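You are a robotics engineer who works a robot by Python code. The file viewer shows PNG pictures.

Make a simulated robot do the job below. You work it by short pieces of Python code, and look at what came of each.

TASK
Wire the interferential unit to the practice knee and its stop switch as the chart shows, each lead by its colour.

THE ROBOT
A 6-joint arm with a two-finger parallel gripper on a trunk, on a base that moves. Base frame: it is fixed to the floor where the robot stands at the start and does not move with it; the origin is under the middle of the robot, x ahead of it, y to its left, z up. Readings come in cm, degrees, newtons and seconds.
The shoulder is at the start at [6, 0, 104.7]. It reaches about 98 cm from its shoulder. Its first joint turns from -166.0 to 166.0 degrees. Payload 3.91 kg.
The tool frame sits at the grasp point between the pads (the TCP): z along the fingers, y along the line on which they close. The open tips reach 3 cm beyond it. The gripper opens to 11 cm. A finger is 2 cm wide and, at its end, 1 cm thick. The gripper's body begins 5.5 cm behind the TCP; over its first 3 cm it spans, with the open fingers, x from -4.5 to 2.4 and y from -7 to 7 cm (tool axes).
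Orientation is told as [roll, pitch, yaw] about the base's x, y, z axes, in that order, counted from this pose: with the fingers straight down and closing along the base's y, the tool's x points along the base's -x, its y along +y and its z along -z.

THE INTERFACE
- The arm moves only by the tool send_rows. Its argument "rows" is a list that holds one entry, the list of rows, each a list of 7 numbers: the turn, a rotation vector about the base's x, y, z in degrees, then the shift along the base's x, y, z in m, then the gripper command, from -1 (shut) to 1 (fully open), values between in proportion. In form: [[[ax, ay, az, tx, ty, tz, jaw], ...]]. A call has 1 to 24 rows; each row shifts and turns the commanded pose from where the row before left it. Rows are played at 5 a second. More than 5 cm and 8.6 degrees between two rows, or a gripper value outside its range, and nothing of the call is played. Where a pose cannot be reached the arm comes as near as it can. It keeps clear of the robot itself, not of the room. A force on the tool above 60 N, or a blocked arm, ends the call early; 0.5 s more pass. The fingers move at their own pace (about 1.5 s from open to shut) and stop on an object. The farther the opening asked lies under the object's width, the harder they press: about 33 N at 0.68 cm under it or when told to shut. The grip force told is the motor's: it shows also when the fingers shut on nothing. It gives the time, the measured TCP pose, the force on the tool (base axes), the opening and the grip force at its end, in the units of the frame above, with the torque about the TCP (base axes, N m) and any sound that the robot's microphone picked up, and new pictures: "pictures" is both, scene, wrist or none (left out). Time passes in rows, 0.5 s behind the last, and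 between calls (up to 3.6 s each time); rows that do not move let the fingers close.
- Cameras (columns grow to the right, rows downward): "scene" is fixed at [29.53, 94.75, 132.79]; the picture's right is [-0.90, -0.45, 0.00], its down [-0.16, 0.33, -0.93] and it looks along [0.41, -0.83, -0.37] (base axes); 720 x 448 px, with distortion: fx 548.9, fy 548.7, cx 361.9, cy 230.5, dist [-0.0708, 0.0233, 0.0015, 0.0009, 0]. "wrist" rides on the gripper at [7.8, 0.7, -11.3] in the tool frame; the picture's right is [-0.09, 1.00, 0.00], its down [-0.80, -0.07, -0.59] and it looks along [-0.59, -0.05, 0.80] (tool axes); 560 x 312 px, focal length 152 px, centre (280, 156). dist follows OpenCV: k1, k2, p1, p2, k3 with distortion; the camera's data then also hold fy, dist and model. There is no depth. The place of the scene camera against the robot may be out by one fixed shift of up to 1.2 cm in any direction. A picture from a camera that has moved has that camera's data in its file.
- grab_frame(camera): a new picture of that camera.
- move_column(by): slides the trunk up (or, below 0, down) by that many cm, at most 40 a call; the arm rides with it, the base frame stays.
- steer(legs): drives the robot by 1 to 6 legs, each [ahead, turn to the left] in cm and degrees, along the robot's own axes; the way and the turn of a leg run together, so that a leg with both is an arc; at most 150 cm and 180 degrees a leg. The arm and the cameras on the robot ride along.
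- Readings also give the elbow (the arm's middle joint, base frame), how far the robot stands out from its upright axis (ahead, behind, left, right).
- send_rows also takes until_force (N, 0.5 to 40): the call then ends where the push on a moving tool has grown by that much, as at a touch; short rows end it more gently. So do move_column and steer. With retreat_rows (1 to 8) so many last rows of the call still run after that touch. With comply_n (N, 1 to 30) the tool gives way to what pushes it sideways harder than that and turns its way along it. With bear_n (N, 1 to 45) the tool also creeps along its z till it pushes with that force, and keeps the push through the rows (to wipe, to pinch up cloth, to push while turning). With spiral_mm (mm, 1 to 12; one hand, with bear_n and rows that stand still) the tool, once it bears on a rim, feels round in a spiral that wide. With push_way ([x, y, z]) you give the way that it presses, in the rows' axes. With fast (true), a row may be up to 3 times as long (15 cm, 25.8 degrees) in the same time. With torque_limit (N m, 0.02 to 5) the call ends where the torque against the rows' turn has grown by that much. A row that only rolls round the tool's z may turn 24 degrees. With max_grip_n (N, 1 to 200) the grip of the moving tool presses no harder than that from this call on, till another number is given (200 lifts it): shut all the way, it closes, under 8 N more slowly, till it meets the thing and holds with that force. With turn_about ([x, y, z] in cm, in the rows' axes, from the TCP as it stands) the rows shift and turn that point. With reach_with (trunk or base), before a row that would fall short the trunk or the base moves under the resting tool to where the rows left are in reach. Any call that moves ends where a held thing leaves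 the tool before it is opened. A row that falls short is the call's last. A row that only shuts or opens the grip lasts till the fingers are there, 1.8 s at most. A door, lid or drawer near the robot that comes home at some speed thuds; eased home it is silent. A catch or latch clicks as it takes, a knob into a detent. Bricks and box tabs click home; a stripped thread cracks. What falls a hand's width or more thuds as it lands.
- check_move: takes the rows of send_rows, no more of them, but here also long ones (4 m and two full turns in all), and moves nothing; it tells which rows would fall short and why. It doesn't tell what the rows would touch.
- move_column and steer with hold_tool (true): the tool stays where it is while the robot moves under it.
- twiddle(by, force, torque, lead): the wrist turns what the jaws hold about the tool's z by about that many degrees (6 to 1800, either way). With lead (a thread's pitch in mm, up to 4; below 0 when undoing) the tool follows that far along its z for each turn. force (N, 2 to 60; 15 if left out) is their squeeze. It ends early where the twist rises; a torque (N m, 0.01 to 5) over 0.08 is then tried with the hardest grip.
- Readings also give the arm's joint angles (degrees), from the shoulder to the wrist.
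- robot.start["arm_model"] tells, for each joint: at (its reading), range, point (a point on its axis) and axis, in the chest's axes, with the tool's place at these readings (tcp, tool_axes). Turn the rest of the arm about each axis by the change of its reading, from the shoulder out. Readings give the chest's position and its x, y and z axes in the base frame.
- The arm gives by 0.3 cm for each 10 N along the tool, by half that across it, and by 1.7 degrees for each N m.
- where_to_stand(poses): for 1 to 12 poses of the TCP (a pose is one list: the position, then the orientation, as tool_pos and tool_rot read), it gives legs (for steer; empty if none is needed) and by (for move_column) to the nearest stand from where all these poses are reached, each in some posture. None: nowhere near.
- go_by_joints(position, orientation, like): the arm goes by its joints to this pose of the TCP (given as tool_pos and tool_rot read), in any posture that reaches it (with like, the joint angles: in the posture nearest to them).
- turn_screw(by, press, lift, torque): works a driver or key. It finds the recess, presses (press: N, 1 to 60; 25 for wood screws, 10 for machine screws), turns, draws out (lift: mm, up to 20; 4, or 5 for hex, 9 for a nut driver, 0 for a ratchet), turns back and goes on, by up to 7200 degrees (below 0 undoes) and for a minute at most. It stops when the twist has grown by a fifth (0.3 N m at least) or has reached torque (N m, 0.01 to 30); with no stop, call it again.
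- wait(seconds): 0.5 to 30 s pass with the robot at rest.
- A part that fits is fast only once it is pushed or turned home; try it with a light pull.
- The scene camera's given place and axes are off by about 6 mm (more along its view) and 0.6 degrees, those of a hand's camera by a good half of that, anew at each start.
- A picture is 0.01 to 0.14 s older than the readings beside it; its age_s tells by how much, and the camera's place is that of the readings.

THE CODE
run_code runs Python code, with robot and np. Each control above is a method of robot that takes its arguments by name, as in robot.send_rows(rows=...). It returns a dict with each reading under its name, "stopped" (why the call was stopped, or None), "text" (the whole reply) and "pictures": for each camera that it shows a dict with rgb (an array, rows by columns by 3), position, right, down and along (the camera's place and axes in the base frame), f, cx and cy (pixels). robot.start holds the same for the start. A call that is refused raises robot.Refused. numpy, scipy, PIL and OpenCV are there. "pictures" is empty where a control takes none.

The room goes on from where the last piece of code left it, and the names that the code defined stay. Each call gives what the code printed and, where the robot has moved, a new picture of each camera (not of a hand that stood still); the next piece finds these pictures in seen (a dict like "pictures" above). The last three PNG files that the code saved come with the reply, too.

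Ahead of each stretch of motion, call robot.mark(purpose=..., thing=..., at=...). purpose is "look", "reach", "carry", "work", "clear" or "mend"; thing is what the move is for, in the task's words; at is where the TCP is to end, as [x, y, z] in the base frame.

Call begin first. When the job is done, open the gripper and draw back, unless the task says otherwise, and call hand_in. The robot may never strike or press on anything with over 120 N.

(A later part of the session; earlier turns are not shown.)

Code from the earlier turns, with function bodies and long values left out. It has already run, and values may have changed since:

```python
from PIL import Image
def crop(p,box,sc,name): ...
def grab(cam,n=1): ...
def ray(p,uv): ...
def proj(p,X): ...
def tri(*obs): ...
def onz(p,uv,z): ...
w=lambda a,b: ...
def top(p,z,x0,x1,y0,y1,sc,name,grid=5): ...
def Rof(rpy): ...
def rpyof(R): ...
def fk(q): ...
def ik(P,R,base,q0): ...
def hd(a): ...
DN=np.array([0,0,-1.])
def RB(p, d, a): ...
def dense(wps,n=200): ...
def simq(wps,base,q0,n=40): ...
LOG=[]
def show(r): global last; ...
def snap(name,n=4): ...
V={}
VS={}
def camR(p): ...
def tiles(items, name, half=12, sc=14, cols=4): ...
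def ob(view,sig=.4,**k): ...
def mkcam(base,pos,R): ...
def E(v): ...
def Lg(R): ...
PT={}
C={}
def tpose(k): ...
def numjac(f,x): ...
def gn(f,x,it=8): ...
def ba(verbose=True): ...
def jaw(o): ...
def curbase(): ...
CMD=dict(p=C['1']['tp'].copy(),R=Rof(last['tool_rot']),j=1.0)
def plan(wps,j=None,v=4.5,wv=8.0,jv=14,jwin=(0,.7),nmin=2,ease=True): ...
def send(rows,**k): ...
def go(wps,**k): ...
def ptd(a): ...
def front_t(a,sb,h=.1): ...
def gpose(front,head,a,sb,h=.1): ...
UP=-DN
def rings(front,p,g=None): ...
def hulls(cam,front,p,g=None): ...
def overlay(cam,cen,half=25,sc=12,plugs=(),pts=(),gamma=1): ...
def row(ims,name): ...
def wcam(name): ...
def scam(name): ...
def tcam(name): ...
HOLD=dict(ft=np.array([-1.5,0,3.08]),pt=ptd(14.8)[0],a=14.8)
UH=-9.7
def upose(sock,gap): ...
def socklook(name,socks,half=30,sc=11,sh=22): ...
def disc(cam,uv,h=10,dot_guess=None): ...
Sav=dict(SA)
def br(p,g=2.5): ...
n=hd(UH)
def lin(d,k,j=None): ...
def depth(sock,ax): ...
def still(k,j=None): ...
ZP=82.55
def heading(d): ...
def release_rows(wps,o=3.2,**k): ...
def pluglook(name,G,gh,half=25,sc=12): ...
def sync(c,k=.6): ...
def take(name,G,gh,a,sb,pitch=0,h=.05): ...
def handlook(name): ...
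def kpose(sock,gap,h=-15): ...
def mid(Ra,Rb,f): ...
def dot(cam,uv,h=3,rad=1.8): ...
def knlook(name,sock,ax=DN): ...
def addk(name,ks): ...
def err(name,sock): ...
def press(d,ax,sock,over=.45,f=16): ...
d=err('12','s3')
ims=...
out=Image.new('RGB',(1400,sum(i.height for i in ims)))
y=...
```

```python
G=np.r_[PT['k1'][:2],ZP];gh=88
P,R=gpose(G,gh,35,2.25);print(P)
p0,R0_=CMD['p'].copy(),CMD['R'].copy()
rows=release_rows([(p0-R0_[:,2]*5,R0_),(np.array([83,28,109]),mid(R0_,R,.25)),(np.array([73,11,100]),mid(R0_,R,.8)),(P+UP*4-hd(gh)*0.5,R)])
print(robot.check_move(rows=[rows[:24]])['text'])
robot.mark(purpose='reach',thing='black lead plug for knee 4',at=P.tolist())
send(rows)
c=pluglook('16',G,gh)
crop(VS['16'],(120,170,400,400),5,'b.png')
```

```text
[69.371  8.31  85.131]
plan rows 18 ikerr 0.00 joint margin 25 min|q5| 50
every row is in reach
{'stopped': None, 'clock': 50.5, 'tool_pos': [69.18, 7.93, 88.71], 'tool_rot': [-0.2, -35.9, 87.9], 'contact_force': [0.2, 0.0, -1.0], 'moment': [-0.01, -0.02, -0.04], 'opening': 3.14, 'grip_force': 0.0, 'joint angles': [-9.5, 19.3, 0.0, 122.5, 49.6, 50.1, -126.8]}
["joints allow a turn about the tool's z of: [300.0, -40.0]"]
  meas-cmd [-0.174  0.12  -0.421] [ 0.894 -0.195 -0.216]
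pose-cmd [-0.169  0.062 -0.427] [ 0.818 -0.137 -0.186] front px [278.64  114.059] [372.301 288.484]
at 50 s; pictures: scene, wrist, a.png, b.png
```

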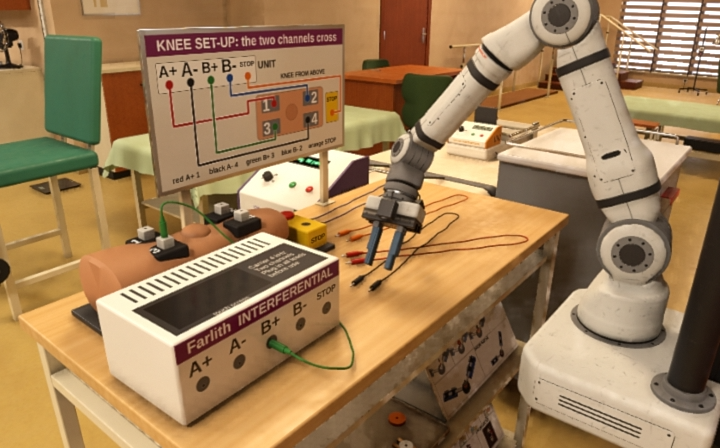

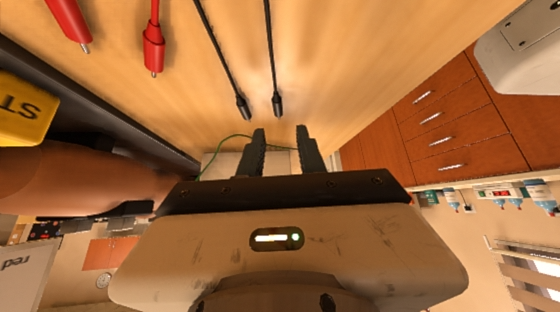

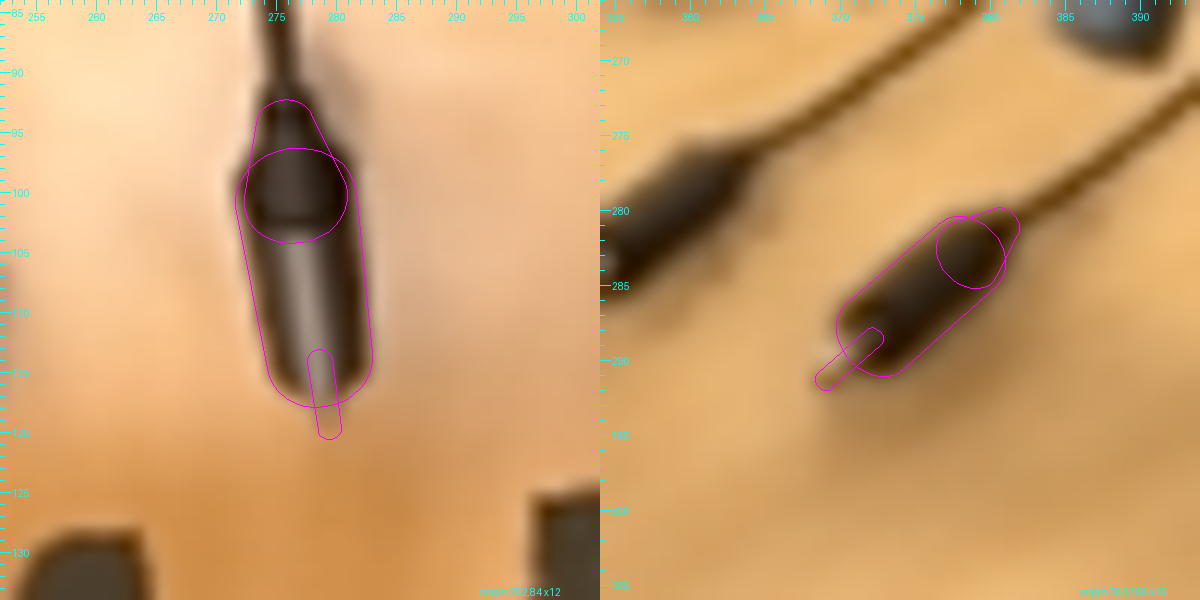

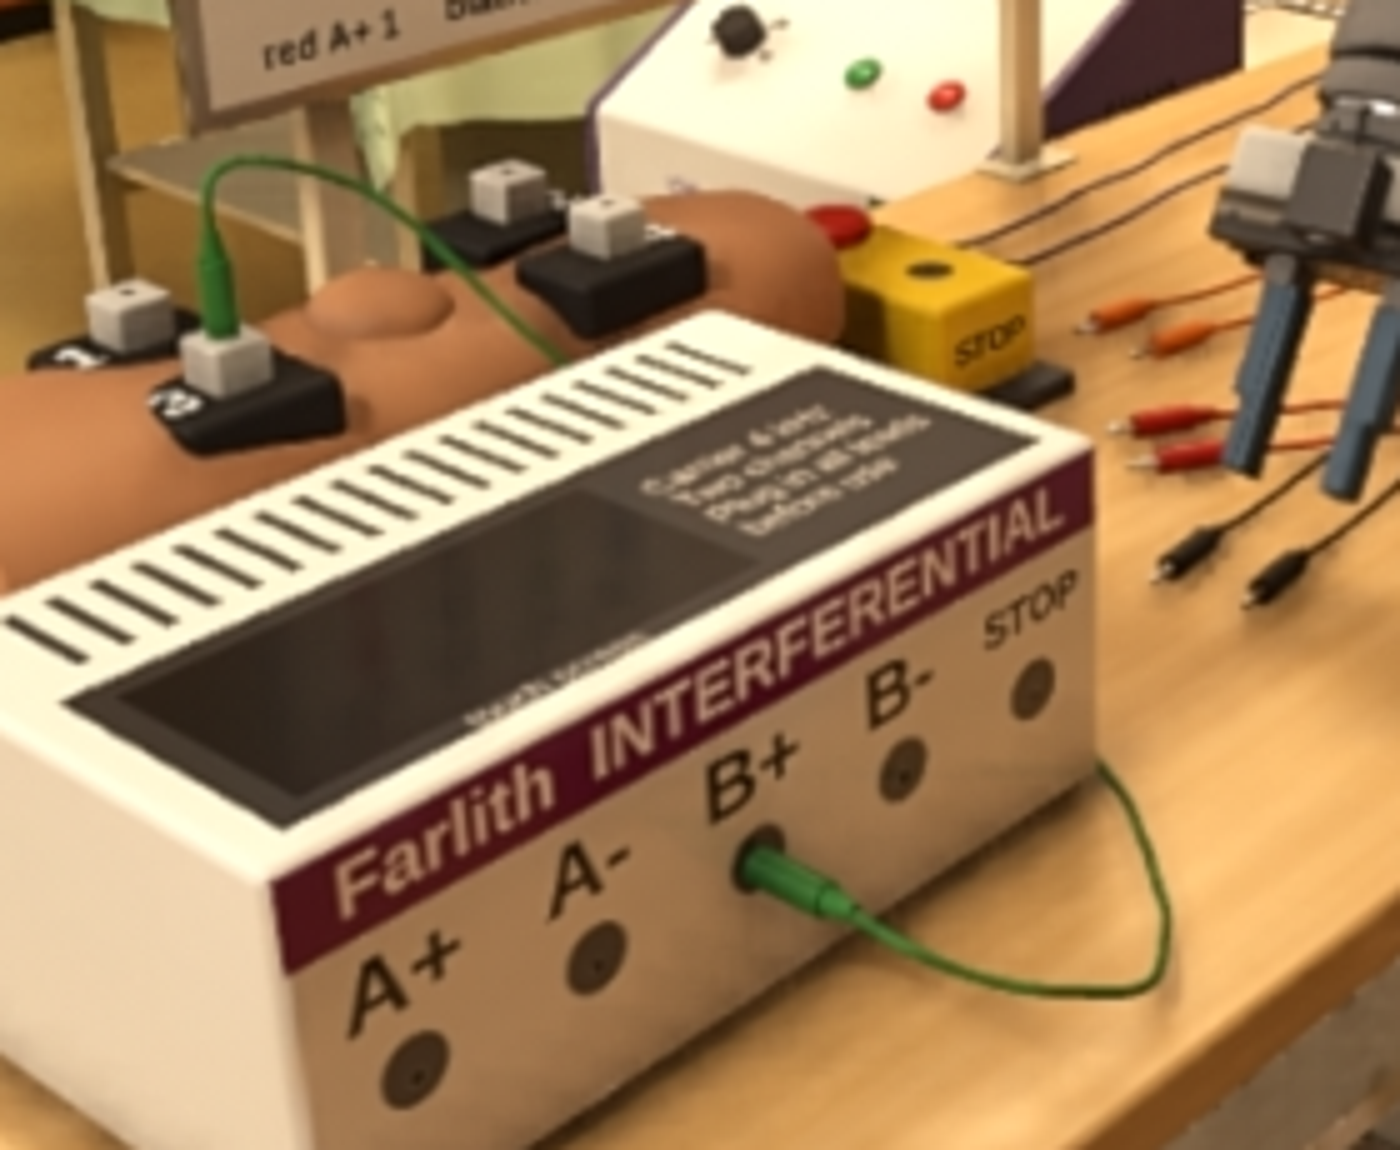

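```python
def sync(c,k=.7,kr=.7):
    CMD['p']=CMD['p']+(c['tp']-CMD['p'])*k;CMD['R']=E(Lg(c['tR']@CMD['R'].T)*kr)@CMD['R']
def send(rows,**k):
    for i in range(0,len(rows),24):
        ch=rows[i:i+24];r=robot.send_rows(rows=[ch],**k)
        if r['stopped']:
            CMD.update(p=np.array(r['tool_pos']),j=ch[-1][6])
            if np.abs(np.array(ch)[:,:3]).sum()>1: CMD['R']=Rof(r['tool_rot'])
            break
        for w_ in ch: CMD['R']=E(w_[:3])@CMD['R'];CMD['p']=CMD['p']+np.array(w_[3:6])*100;CMD['j']=w_[6]
    show(r);print('  meas-cmd',np.array(r['tool_pos'])-CMD['p'],Lg(Rof(r['tool_rot'])@CMD['R'].T));LOG.append((dict(CMD),r));return r
sync(c,1,1)
c=take('17',G,gh,35,2.3)
```

```text
plan rows 5 ikerr 0.00 joint margin 24 min|q5| 46
{'stopped': None, 'clock': 52.5, 'tool_pos': [69.33, 8.48, 85.05], 'tool_rot': [0.1, -35.0, 87.9], 'contact_force': [0.0, -0.1, -0.2], 'moment': [-0.01, 0.02, -0.01], 'opening': 1.07, 'grip_force': 33.5, 'joint angles': [-10.3, 23.6, 0.0, 123.3, 52.4, 46.4, -130.8]}
['mean force: [-0.1, -0.56, -0.13]', "joints allow a turn about the tool's z of: [300.0, -40.0]"]
  meas-cmd [-0.039  0.22  -0.031] [ 0.003  0.082 -0.043]
{'ft': array([-1.171,  0.   ,  3.91 ]), 'pt': array([-0.819,  0.   ,  0.574]), 'a': 35}
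at 53 s; pictures: scene, wrist, a.png
```

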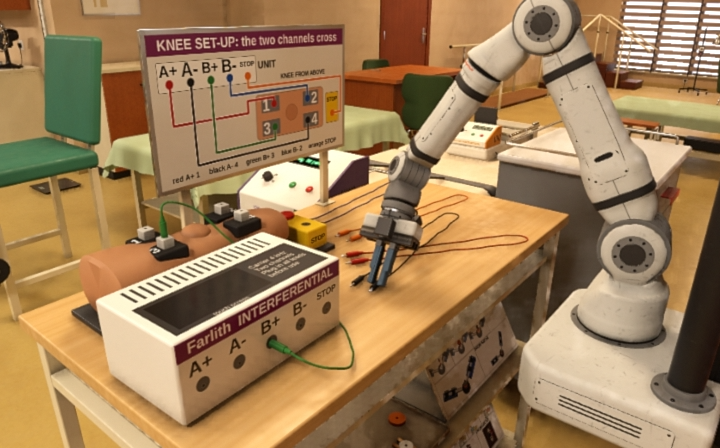

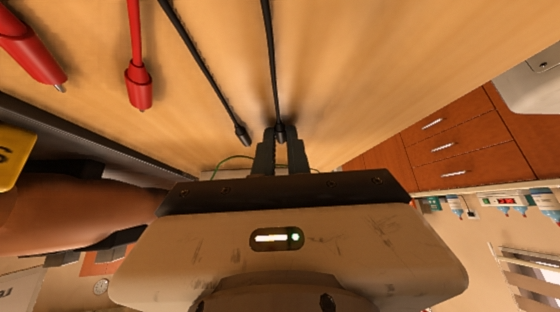

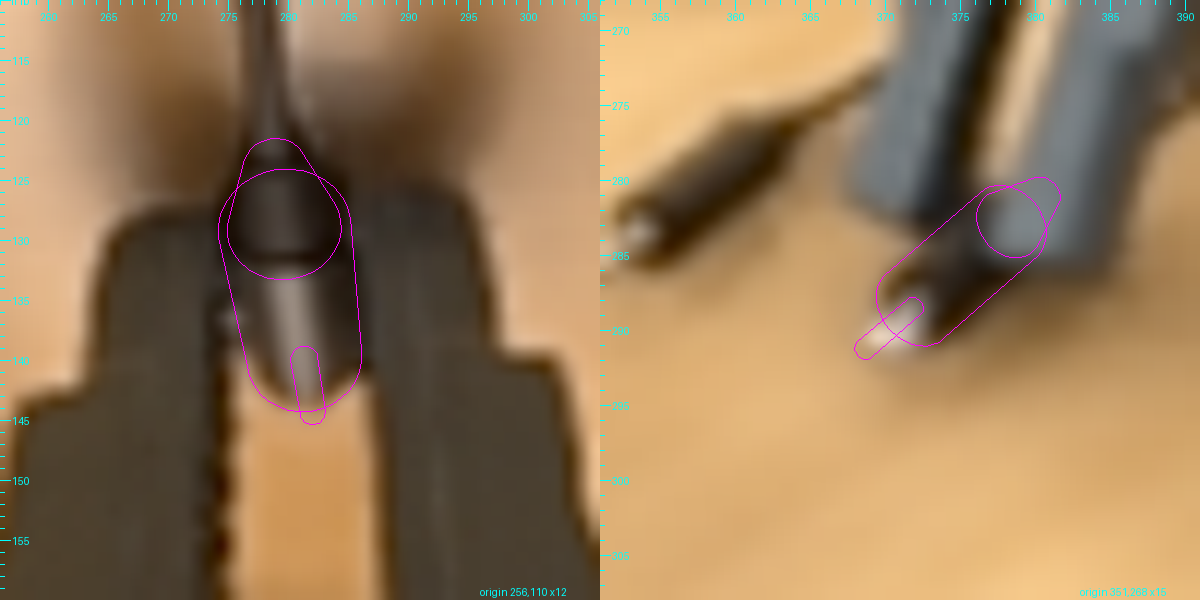

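```python
HOLD['ft']=np.array([-1.12,0,3.92]);sync(c,.5,.5)
P,R=kpose('s4',.9,-12)
robot.mark(purpose='carry',thing='black lead plug to knee socket 4',at=kpose('s4',-1.35,-12)[0].tolist())
p0,R0_=CMD['p'].copy(),CMD['R'].copy()
go([(p0+[0,1.5,6],R0_),(np.array([76,15,103]),mid(R0_,R,.55)),(P+[-3,0,3],R),(P,R)])
c=knlook('18','s4')
tiles([(c,proj(c,PT[k]),k,[proj(c,PT[k]),dot(c,proj(c,PT[k]),4,2.4)]) for k in ['s1','s2','s4','sw']],'b.png',half=10,sc=14,cols=5)
```

```text
plan rows 20 ikerr 0.00 joint margin 24 min|q5| 31
{'stopped': None, 'clock': 57.0, 'tool_pos': [92.64, 17.85, 101.24], 'tool_rot': [0.1, 54.8, 167.9], 'contact_force': [-0.4, -0.4, -0.4], 'moment': [0.02, 0.01, 0.02], 'opening': 1.06, 'grip_force': 33.1, 'joint angles': [-37.1, 28.0, 0.0, 93.7, -73.3, 31.5, -85.4]}
["joints allow a turn about the tool's z of: [250.0, -80.0]"]
  meas-cmd [0.144 0.004 0.132] [-0.014  0.208 -0.182]
hole-tip [-0.106  0.067 -0.975] dir [-0.003 -0.    -1.   ] scene tip px [240.824 205.93 ] front [240.327 199.287]
at 57 s; pictures: scene, wrist, a.png, b.png
```

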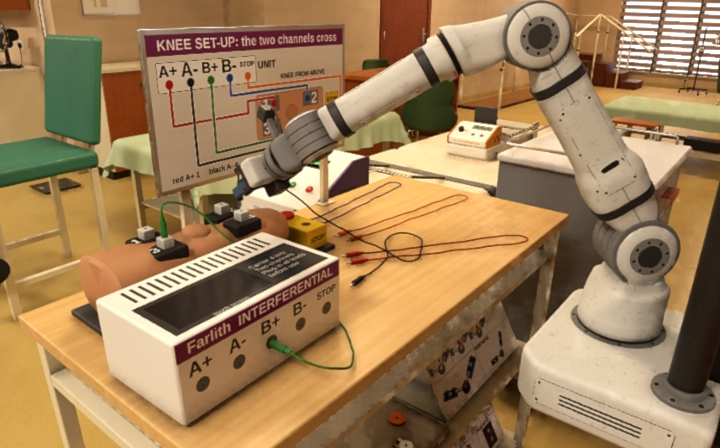

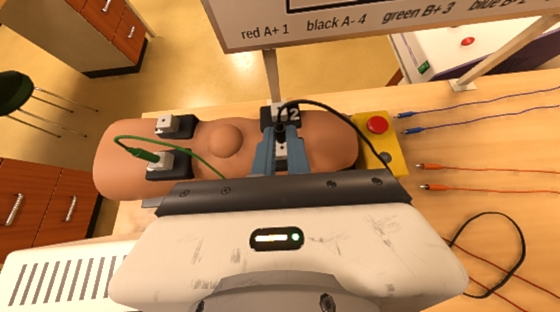

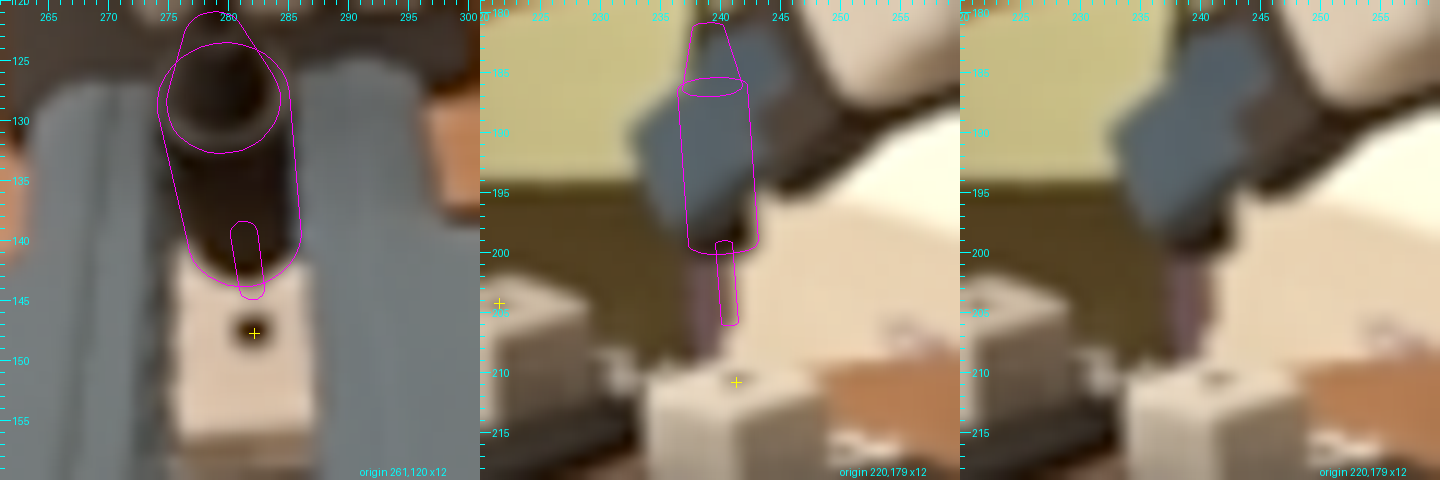

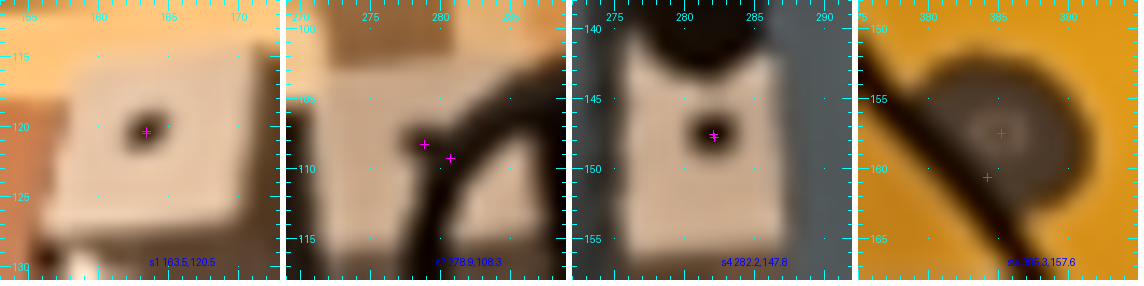

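```python
addk('18',['s1','s4']);ob('18',.4,sw=(385.1,157.5))
ba(['s4'])
d=err('18','s4');sync(C['18'],1)
robot.mark(purpose='work',thing='black lead plug into knee socket 4',at=kpose('s4',-1.35,-12)[0].tolist())
r=press(d,DN,'s4',over=1.3,f=16)
def tug(r,ax,sock,amt):
    if 'snap' not in r['text']: print('NO SNAP');return
    back=0 if r['stopped'] else (CMD['p']-np.array(r['tool_pos']))@ax
    r=send(lin(-ax*(back+amt),2)+still(2));depth(sock,ax)
tug(r,DN,'s4',.45)
c=knlook('19','s4')
top(scam('19'),82.2,45,105,-65,30,14,'b.png')
```

```text
chi2 53.9 dof 177 S [ 0.226  0.665 -0.647  0.056  0.84   0.465] 
M [-0.069 -0.077  0.073 -0.175 -0.068  0.2  ] sdM [0.055 0.034 0.075 0.079 0.12  0.083] F [-0.054  0.084  0.012]
 view 5 [-0.067 -0.035 -0.133  0.052  0.096 -0.046]
 view 11 [ 0.025 -0.14  -0.011  0.016 -0.011  0.037]
 view 12 [ 0.028 -0.005 -0.06   0.054 -0.095 -0.006]
 view 18 [-0.037 -0.064 -0.049  0.015 -0.03  -0.002]
  s4 [95.014 17.317 95.699] [0.07 0.05 0.09]
hole-tip [-0.086  0.073 -0.968] pose-cmd [ 0.107 -0.06   0.082]
{'stopped': "stopped in row 17: the force on the tool changed by as much as was asked; the commanded pose now lies on the row's line, as far along as the tool got", 'clock': 61.0, 'tool_pos': [92.46, 18.01, 98.87], 'tool_rot': [0.1, 55.8, 168.4], 'contact_force': [0.0, -1.2, 3.1], 'moment': [-0.05, -0.08, -0.02], 'opening': 1.06, 'grip_force': 32.4, 'joint angles': [-37.2, 29.3, 0.0, 96.0, -80.8, 30.6, -77.4]}
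["joints allow a turn about the tool's z of: [250.0, -90.0]", 'heard: snap', "stopped in row 17: the force on the tool changed by as much as was asked; the commanded pose now lies on the row's line, as far along as the tool got"]
  meas-cmd [0. 0. 0.] [-0.22  -0.895  0.447]
  pin depth 1.31 side [0.022 0.156 0.   ]
{'stopped': None, 'clock': 61.9, 'tool_pos': [92.56, 17.98, 99.03], 'tool_rot': [0.0, 54.7, 168.2], 'contact_force': [0.8, 1.3, -6.0], 'moment': [0.07, 0.07, -0.02], 'opening': 1.06, 'grip_force': 32.8, 'joint angles': [-37.0, 29.1, 0.0, 95.6, -78.1, 30.3, -80.0]}
['mean force: [1.04, 0.45, -4.69]', "joints allow a turn about the tool's z of: [250.0, -90.0]"]
  meas-cmd [ 0.1  -0.03 -0.29] [0.062 0.169 0.329]
  pin depth 1.20 side [0.037 0.143 0.   ]
hole-tip [-0.042 -0.054  1.224] dir [-0.004  0.001 -1.   ] scene tip px [241.461 216.861] front [240.966 210.306]
at 62 s; pictures: scene, wrist, a.png, b.png
```

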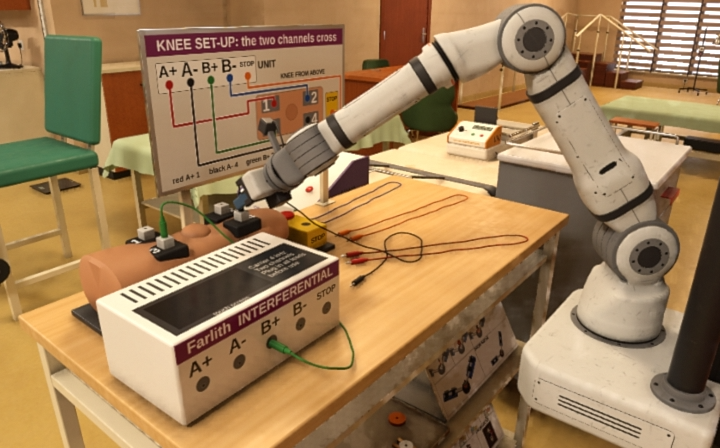

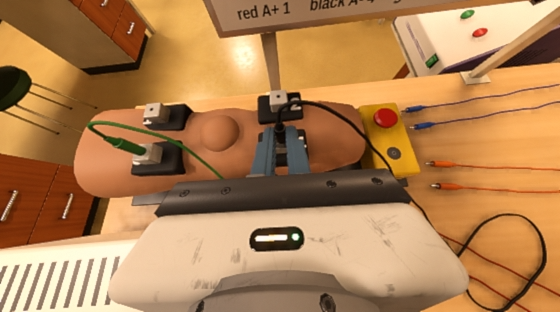

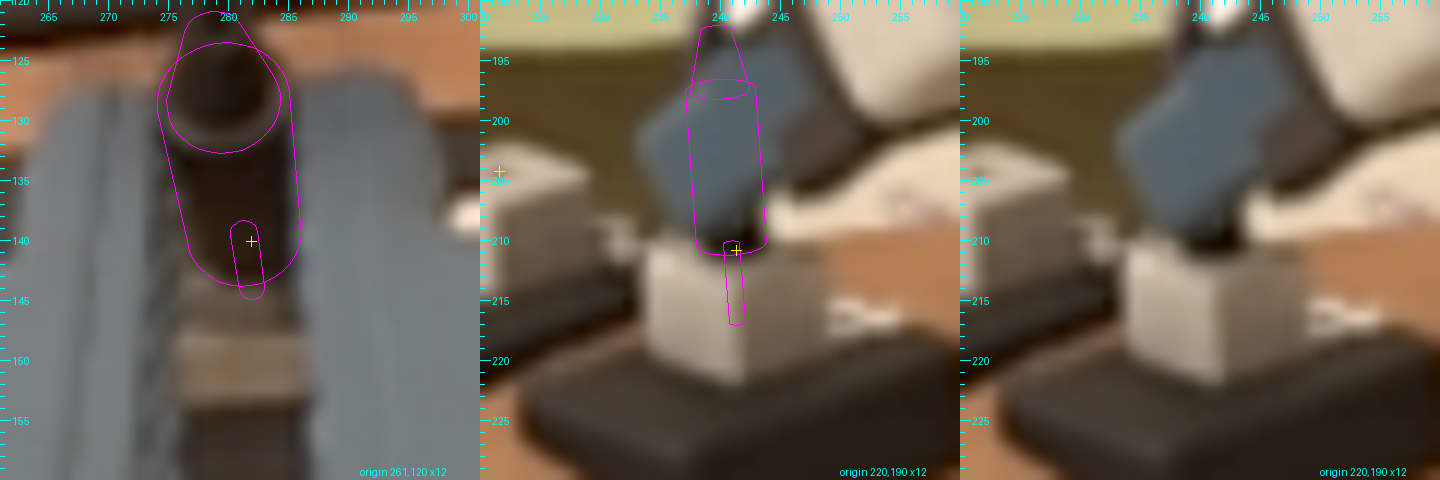

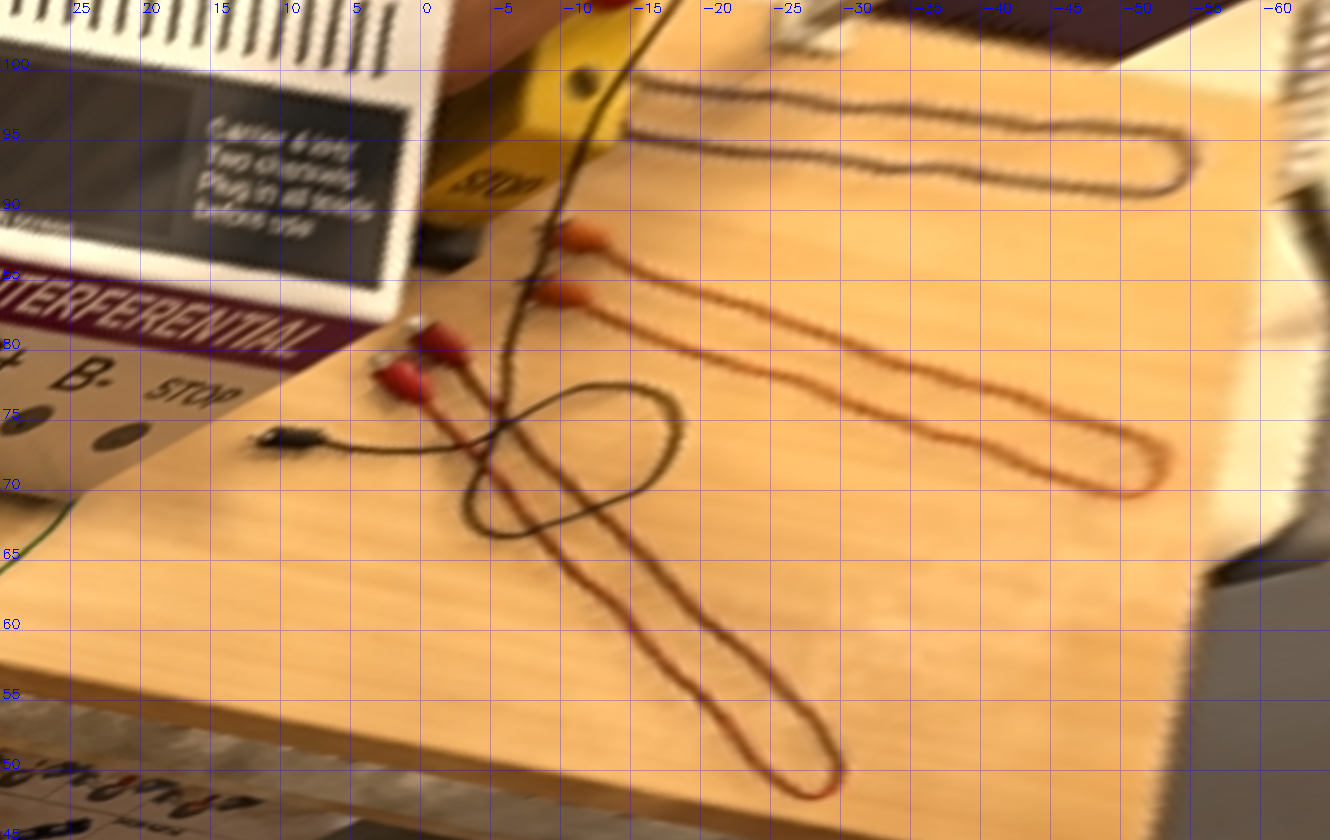

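```python
G=np.r_[PT['k2'][:2],ZP];gh=86
P,R=gpose(G,gh,15,2.55);print(P)
p0,R0_=CMD['p'].copy(),CMD['R'].copy()
rows=release_rows([(p0-R0_[:,2]*5,R0_),(np.array([77,13,101]),mid(R0_,R,.6)),(P+UP*4,R)])
robot.mark(purpose='reach',thing='black lead plug for unit A-',at=P.tolist())
send(rows)
c=pluglook('20',G,gh)
```

```text
[73.294  8.997 85.257]
plan rows 17 ikerr 0.00 joint margin 35 min|q5| 31
{'stopped': None, 'clock': 67.3, 'tool_pos': [73.28, 8.86, 89.1], 'tool_rot': [0.0, -15.0, 86.3], 'contact_force': [-0.4, 0.0, 0.1], 'moment': [0.0, -0.05, -0.03], 'opening': 3.17, 'grip_force': 0.0, 'joint angles': [-19.0, 20.9, 0.0, 112.7, 20.7, 45.4, -93.3]}
["joints allow a turn about the tool's z of: [260.0, -80.0]"]
  meas-cmd [-0.014 -0.137 -0.157] [-0.  -0.   0.3]
pose-cmd [-0.077 -0.21  -0.168] [-0.029 -0.005  0.236] front px [280.318 125.331] [354.117 283.674]
at 67 s; pictures: scene, wrist, a.png
```

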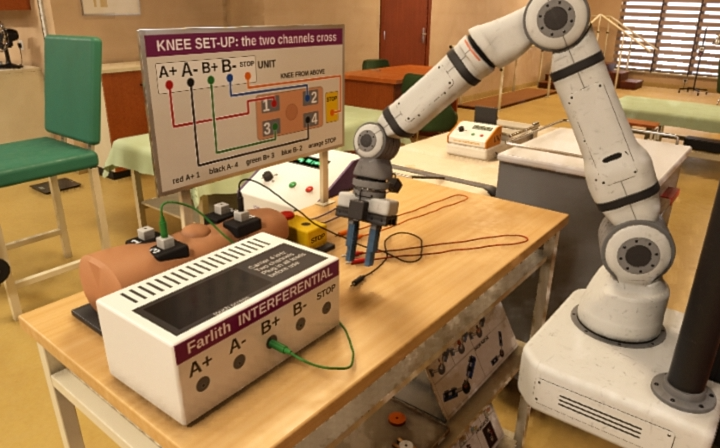

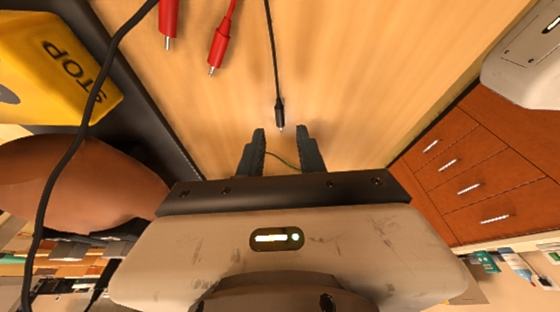

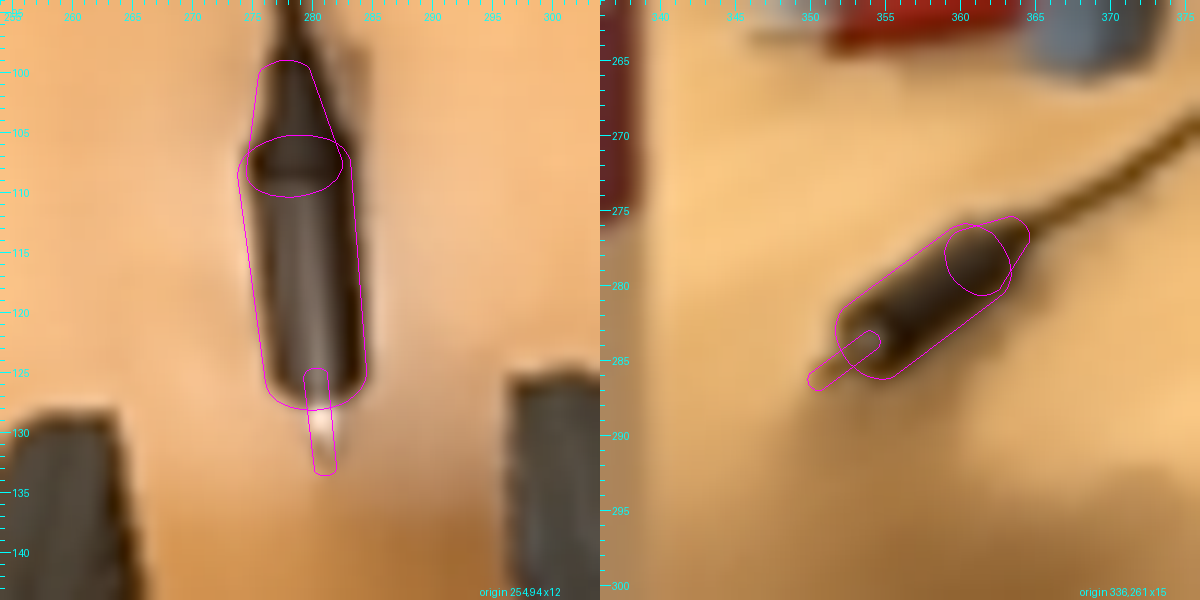

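```python
sync(c,.9,.9)
c=take('21',G,gh,15,2.55)
import shutil;shutil.copy('a.png','b.png')
assert 1.0<last['opening']<1.15
HOLD['ft']=HOLD['ft']+[.03,0,.02]
P,R=upose('hAm',1.0)
robot.mark(purpose='carry',thing='black lead plug to unit A-',at=upose('hAm',-1.35)[0].tolist())
p0,R0_=CMD['p'].copy(),CMD['R'].copy()
go([(p0+[-.5,2,3],R0_),(np.array([64,21,92]),RB(hd(75),DN,15)),(np.array([63.5,39,94.5]),RB(hd(30),DN,15)),(P-hd(UH)*1.3+[0,-.3,1.8],R),(P,R)])
c=knlook('22','hAm')
```

```text
plan rows 5 ikerr 0.00 joint margin 33 min|q5| 40
{'stopped': None, 'clock': 69.4, 'tool_pos': [73.39, 9.09, 85.37], 'tool_rot': [0.1, -14.7, 85.9], 'contact_force': [-0.3, 0.3, 0.1], 'moment': [-0.04, 0.0, 0.0], 'opening': 1.07, 'grip_force': 32.7, 'joint angles': [-19.3, 24.8, 0.0, 114.0, 22.7, 40.4, -95.3]}
['mean force: [-0.27, -0.02, -0.03]', "joints allow a turn about the tool's z of: [260.0, -70.0]"]
  meas-cmd [0.096 0.093 0.163] [-0.292  0.118 -0.074]
{'ft': array([-1.593,  0.   ,  3.177]), 'pt': array([-0.966,  0.   ,  0.259]), 'a': 15}
plan rows 18 ikerr 0.00 joint margin 25 min|q5| 37
{'stopped': None, 'clock': 73.5, 'tool_pos': [67.8, 47.85, 89.68], 'tool_rot': [0.0, -14.8, -9.6], 'contact_force': [-0.7, 0.0, 0.0], 'moment': [-0.02, 0.0, 0.01], 'opening': 1.07, 'grip_force': 33.1, 'joint angles': [-66.0, 40.3, 0.0, 78.2, -16.1, 56.2, 72.7]}
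["joints allow a turn about the tool's z of: [100.0, -240.0]"]
  meas-cmd [-0.016 -0.064  0.024] [0.034 0.197 0.1  ]
hole-tip [ 0.993 -0.112  0.001] dir [ 0.986 -0.168 -0.004] scene tip px [245.079 365.859] front [251.918 369.555]
at 74 s; pictures: scene, wrist, b.png, a.png
```

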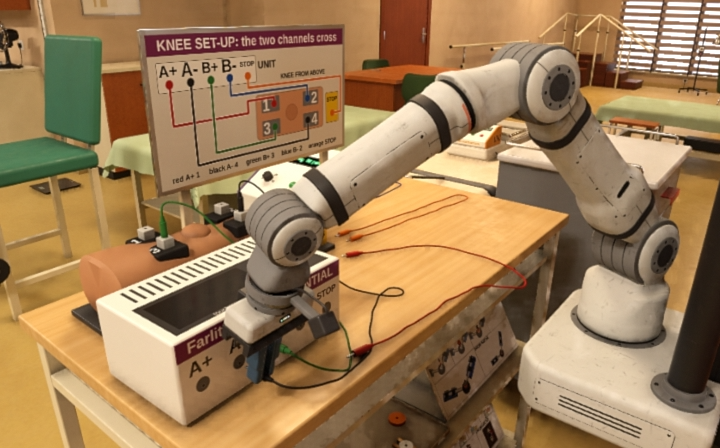

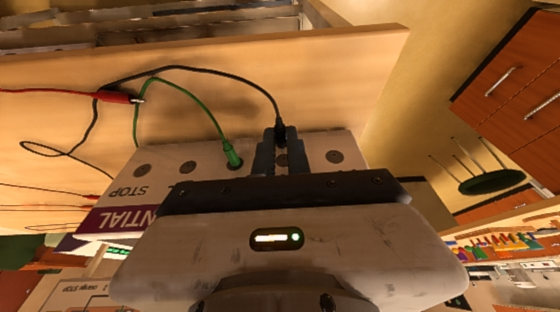

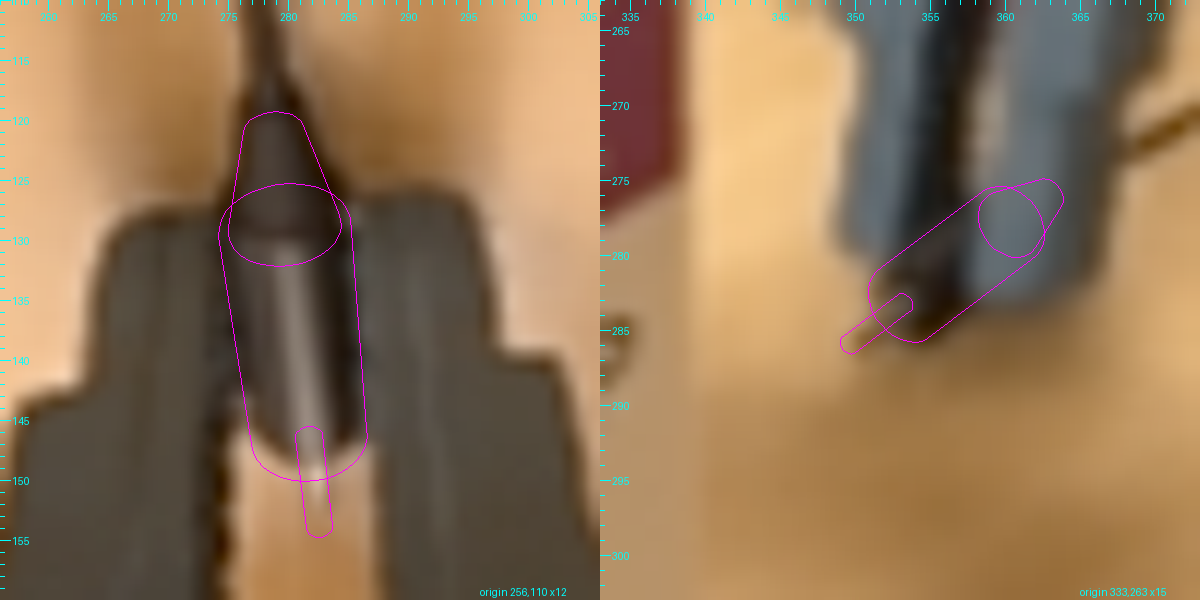

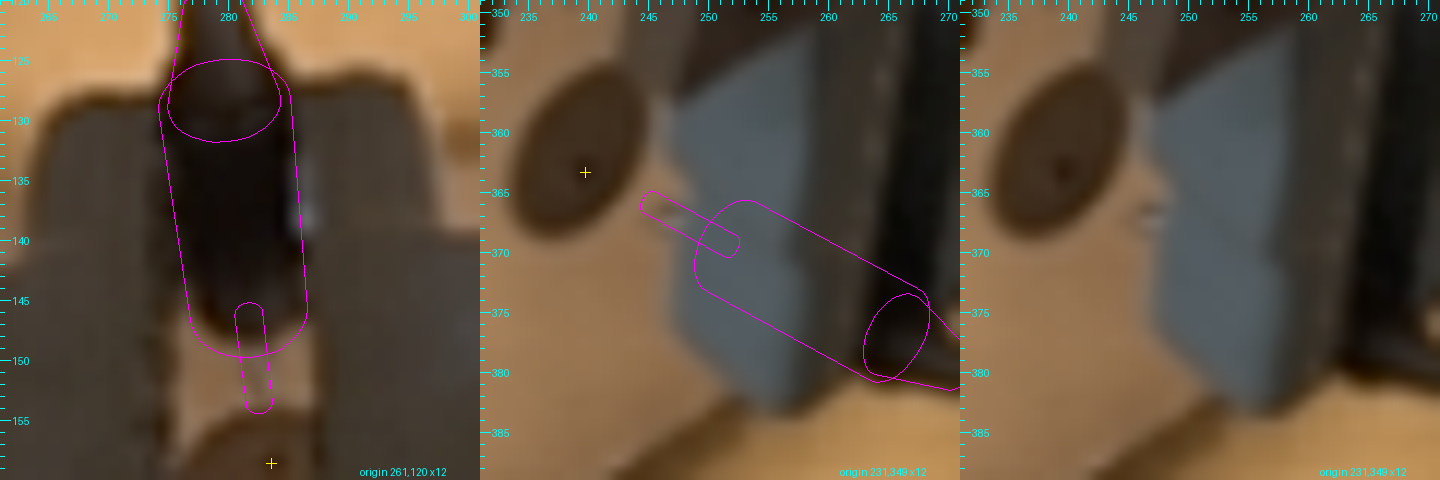

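```python
HOLD['ft']=HOLD['ft']-HOLD['pt']*.13+ptd(15)[1]*.03
def addu(name,ks):
    c=wcam(name)
    for k in ks: ob(name,.25,**{k:disc(c,proj(c,PT[k]),13)[0]})
addu('22',['Ap','Bm','St']);ba(['hAm'])
d=err('22','hAm');sync(C['22'],1);print(d@n,d-n*(d@n))
robot.mark(purpose='work',thing='black lead plug into unit A-',at=upose('hAm',-1.35)[0].tolist())
r=press(d,n,'hAm',over=.75,f=17)
tug(r,n,'hAm',.15)
c=knlook('23','hAm')
top(scam('23'),82.2,40,95,-45,50,14,'b.png')
crop(c,(0,30,300,220),4.6,'c.png')
```

```text
chi2 56.5 dof 189 S [ 0.247  0.704 -0.682  0.037  0.832  0.448] 
M [-0.061 -0.072  0.068 -0.157 -0.078  0.21 ] sdM [0.054 0.033 0.074 0.074 0.118 0.079] F [-0.053  0.087  0.015]
 view 11 [ 0.025 -0.14  -0.009  0.014 -0.011  0.039]
 view 12 [ 0.03  -0.002 -0.059  0.053 -0.095 -0.005]
 view 18 [-0.033 -0.067 -0.054  0.014 -0.03  -0.004]
 view 22 [-0.002 -0.003  0.005 -0.08   0.017 -0.101]
  hAm [72.454 47.131 86.953] [0.08 0.05 0.09]
hole-tip [ 1.16  -0.115 -0.006] pose-cmd [-0.018 -0.068  0.03 ]
1.1628263005876531 [ 0.014  0.081 -0.006]
{'stopped': "stopped in row 15: the force on the tool changed by as much as was asked; the commanded pose now lies on the row's line, as far along as the tool got", 'clock': 77.4, 'tool_pos': [70.32, 47.55, 89.78], 'tool_rot': [-0.7, -14.0, -9.9], 'contact_force': [-6.6, -2.8, 0.1], 'moment': [-0.05, 0.13, -0.06], 'opening': 1.06, 'grip_force': 33.5, 'joint angles': [-63.9, 42.5, 0.0, 73.9, -14.9, 58.4, 69.7]}
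["joints allow a turn about the tool's z of: [100.0, -240.0]", 'heard: snap', "stopped in row 15: the force on the tool changed by as much as was asked; the commanded pose now lies on the row's line, as far along as the tool got"]
  meas-cmd [0. 0. 0.] [-0.466  0.951 -0.374]
  pin depth 1.33 side [-0.    -0.002  0.052]
{'stopped': None, 'clock': 78.2, 'tool_pos': [70.28, 47.53, 89.74], 'tool_rot': [-0.2, -14.8, -9.8], 'contact_force': [-2.2, -3.7, -0.4], 'moment': [-0.1, 0.08, -0.08], 'opening': 1.06, 'grip_force': 32.0, 'joint angles': [-64.1, 42.1, 0.0, 74.8, -15.7, 57.4, 70.2]}
['mean force: [-2.23, -2.93, -0.34]', "joints allow a turn about the tool's z of: [100.0, -240.0]"]
  meas-cmd [ 0.108 -0.045 -0.04 ] [-0.124  0.08  -0.15 ]
  pin depth 1.34 side [0.002 0.009 0.061]
hole-tip [-1.315  0.247 -0.041] dir [ 0.985 -0.172 -0.004] scene tip px [233.368 359.449] front [239.941 363.033]
at 78 s; pictures: scene, wrist, a.png, b.png, c.png
```

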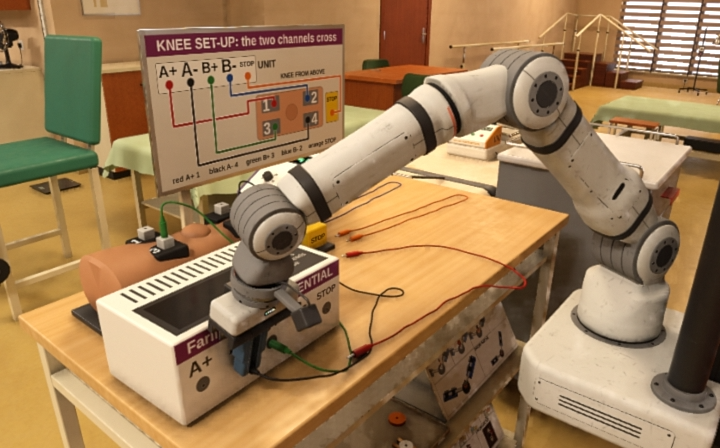

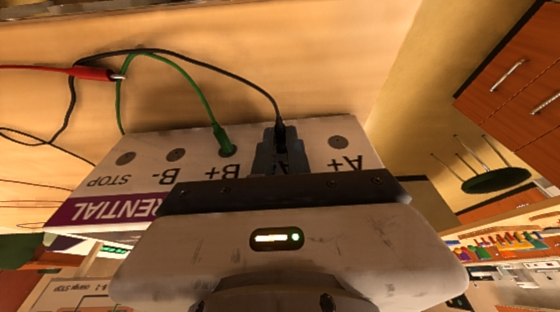

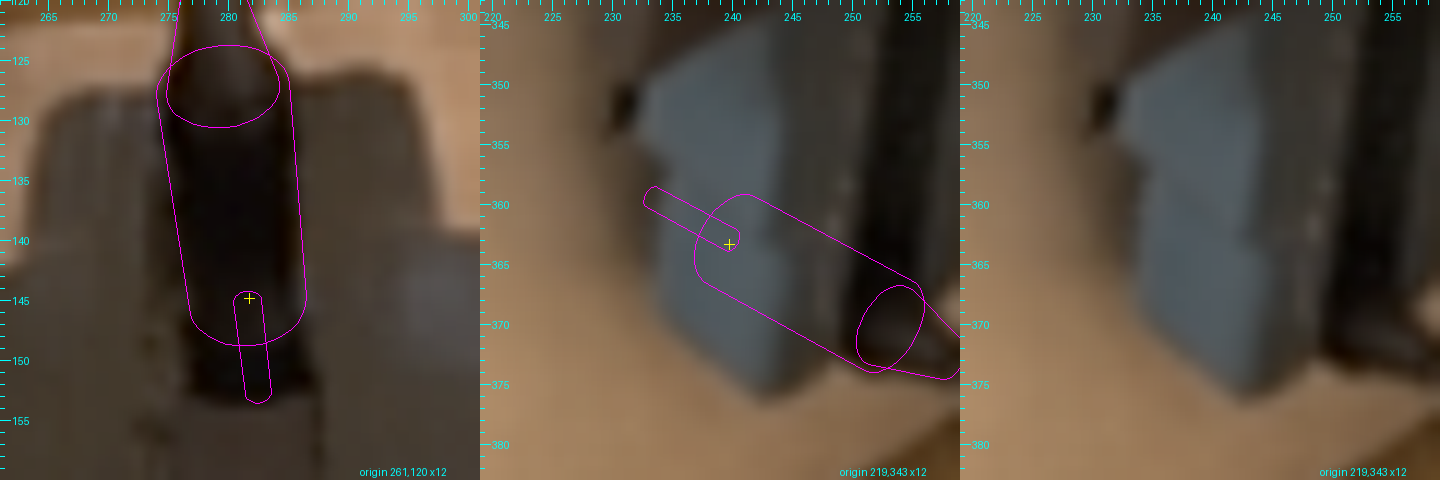

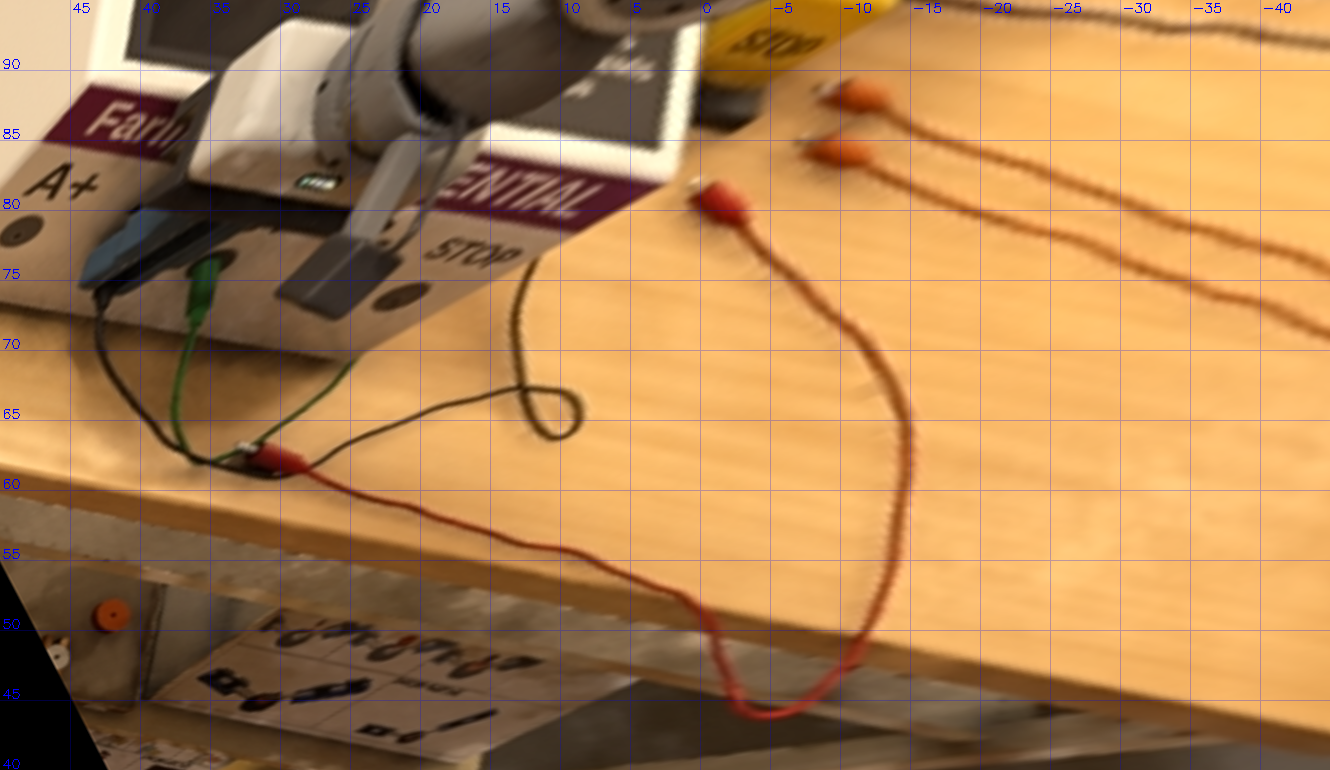

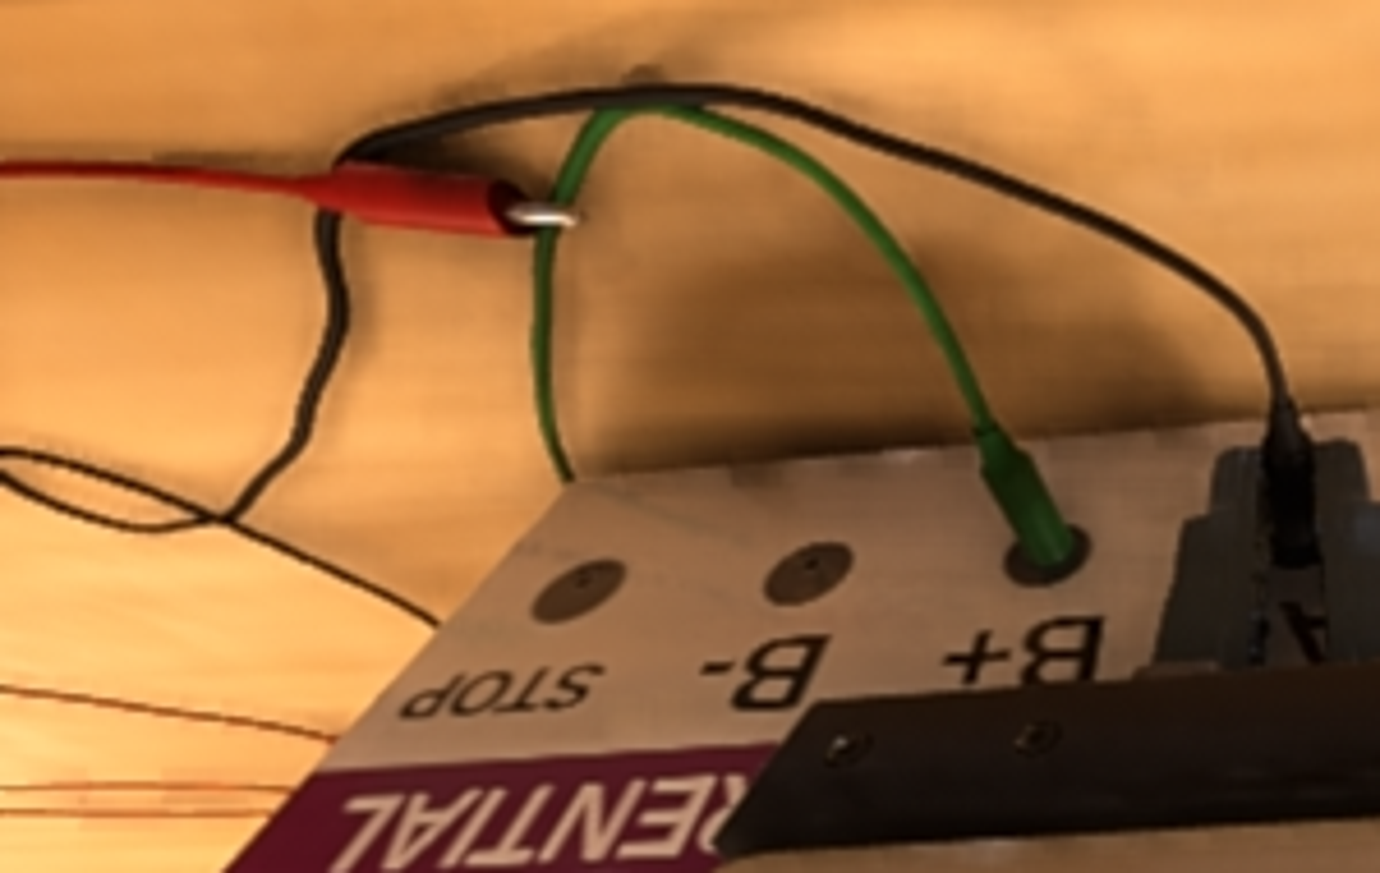

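```python
r=send(lin(-n*.28-hd(UH+90)*.08,1)+still(2));dp=depth('hAm',n)
assert dp>1.15
sc_=scam('23');G=PT['r2'];gh=49
row([overlay(sc_,proj(sc_,G-hd(gh)),20,15,plugs=[(G,hd(gh))])],'b.png')
P,R=gpose(G,gh,50,1.95);print(P)
p0,R0_=CMD['p'].copy(),CMD['R'].copy()
rows=release_rows([(p0-R0_[:,2]*5,R0_),(np.array([66,30,99]),mid(R0_,R,.2)),(np.array([71,8,97]),mid(R0_,R,.75)),(P+UP*4-hd(gh)*.5,R)])
Q,e=simq([(p0,R0_),(p0-R0_[:,2]*5,R0_),(np.array([66,30,99]),mid(R0_,R,.2)),(np.array([71,8,97]),mid(R0_,R,.75)),(P+UP*4-hd(gh)*.5,R)],curbase(),last['joint angles'],12);print(Q.round(0))
print(robot.check_move(rows=[rows[:24]])['text'])
```

```text
{'stopped': None, 'clock': 78.9, 'tool_pos': [70.24, 47.52, 89.64], 'tool_rot': [0.1, -15.2, -9.7], 'contact_force': [4.8, -0.6, 0.7], 'moment': [-0.03, -0.11, 0.01], 'opening': 1.06, 'grip_force': 32.7, 'joint angles': [-64.2, 41.8, 0.0, 75.4, -16.1, 56.7, 70.6]}
['mean force: [4.8, -1.46, 0.51]', "joints allow a turn about the tool's z of: [100.0, -240.0]"]
  meas-cmd [ 0.357 -0.024 -0.14 ] [ 0.094 -0.363  0.027]
  pin depth 1.32 side [ 0.003  0.017 -0.014]
[78.675 -2.246 84.794]
plan rows 22 ikerr 0.00 joint margin 15 min|q5| 16
[[ -64.   42.    0.   76.  -16.   57.   70.]
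 [ -65.   38.    0.   74.  -15.   62.   70.]
 [ -65.   31.    0.   82.  -16.   59.   68.]
 [ -61.   22.    0.   96.  -18.   51.   64.]
 [ -56.   13.    0.  108.  -19.   43.   56.]
 [ -50.    7.    0.  118.  -18.   34.   46.]
 [ -41.    2.    0.  125.   -9.   23.   23.]
 [ -30.   -0.    0.  131.   28.   16.  -30.]
 [ -18.    2.    0.  132.   65.   22.  -82.]
 [  -8.    6.    0.  131.   76.   31. -106.]
 [  -1.   15.    0.  128.   81.   38. -123.]
 [   4.   25.    0.  122.   83.   44. -134.]]
every row is in reach
at 79 s; pictures: scene, wrist, b.png
```

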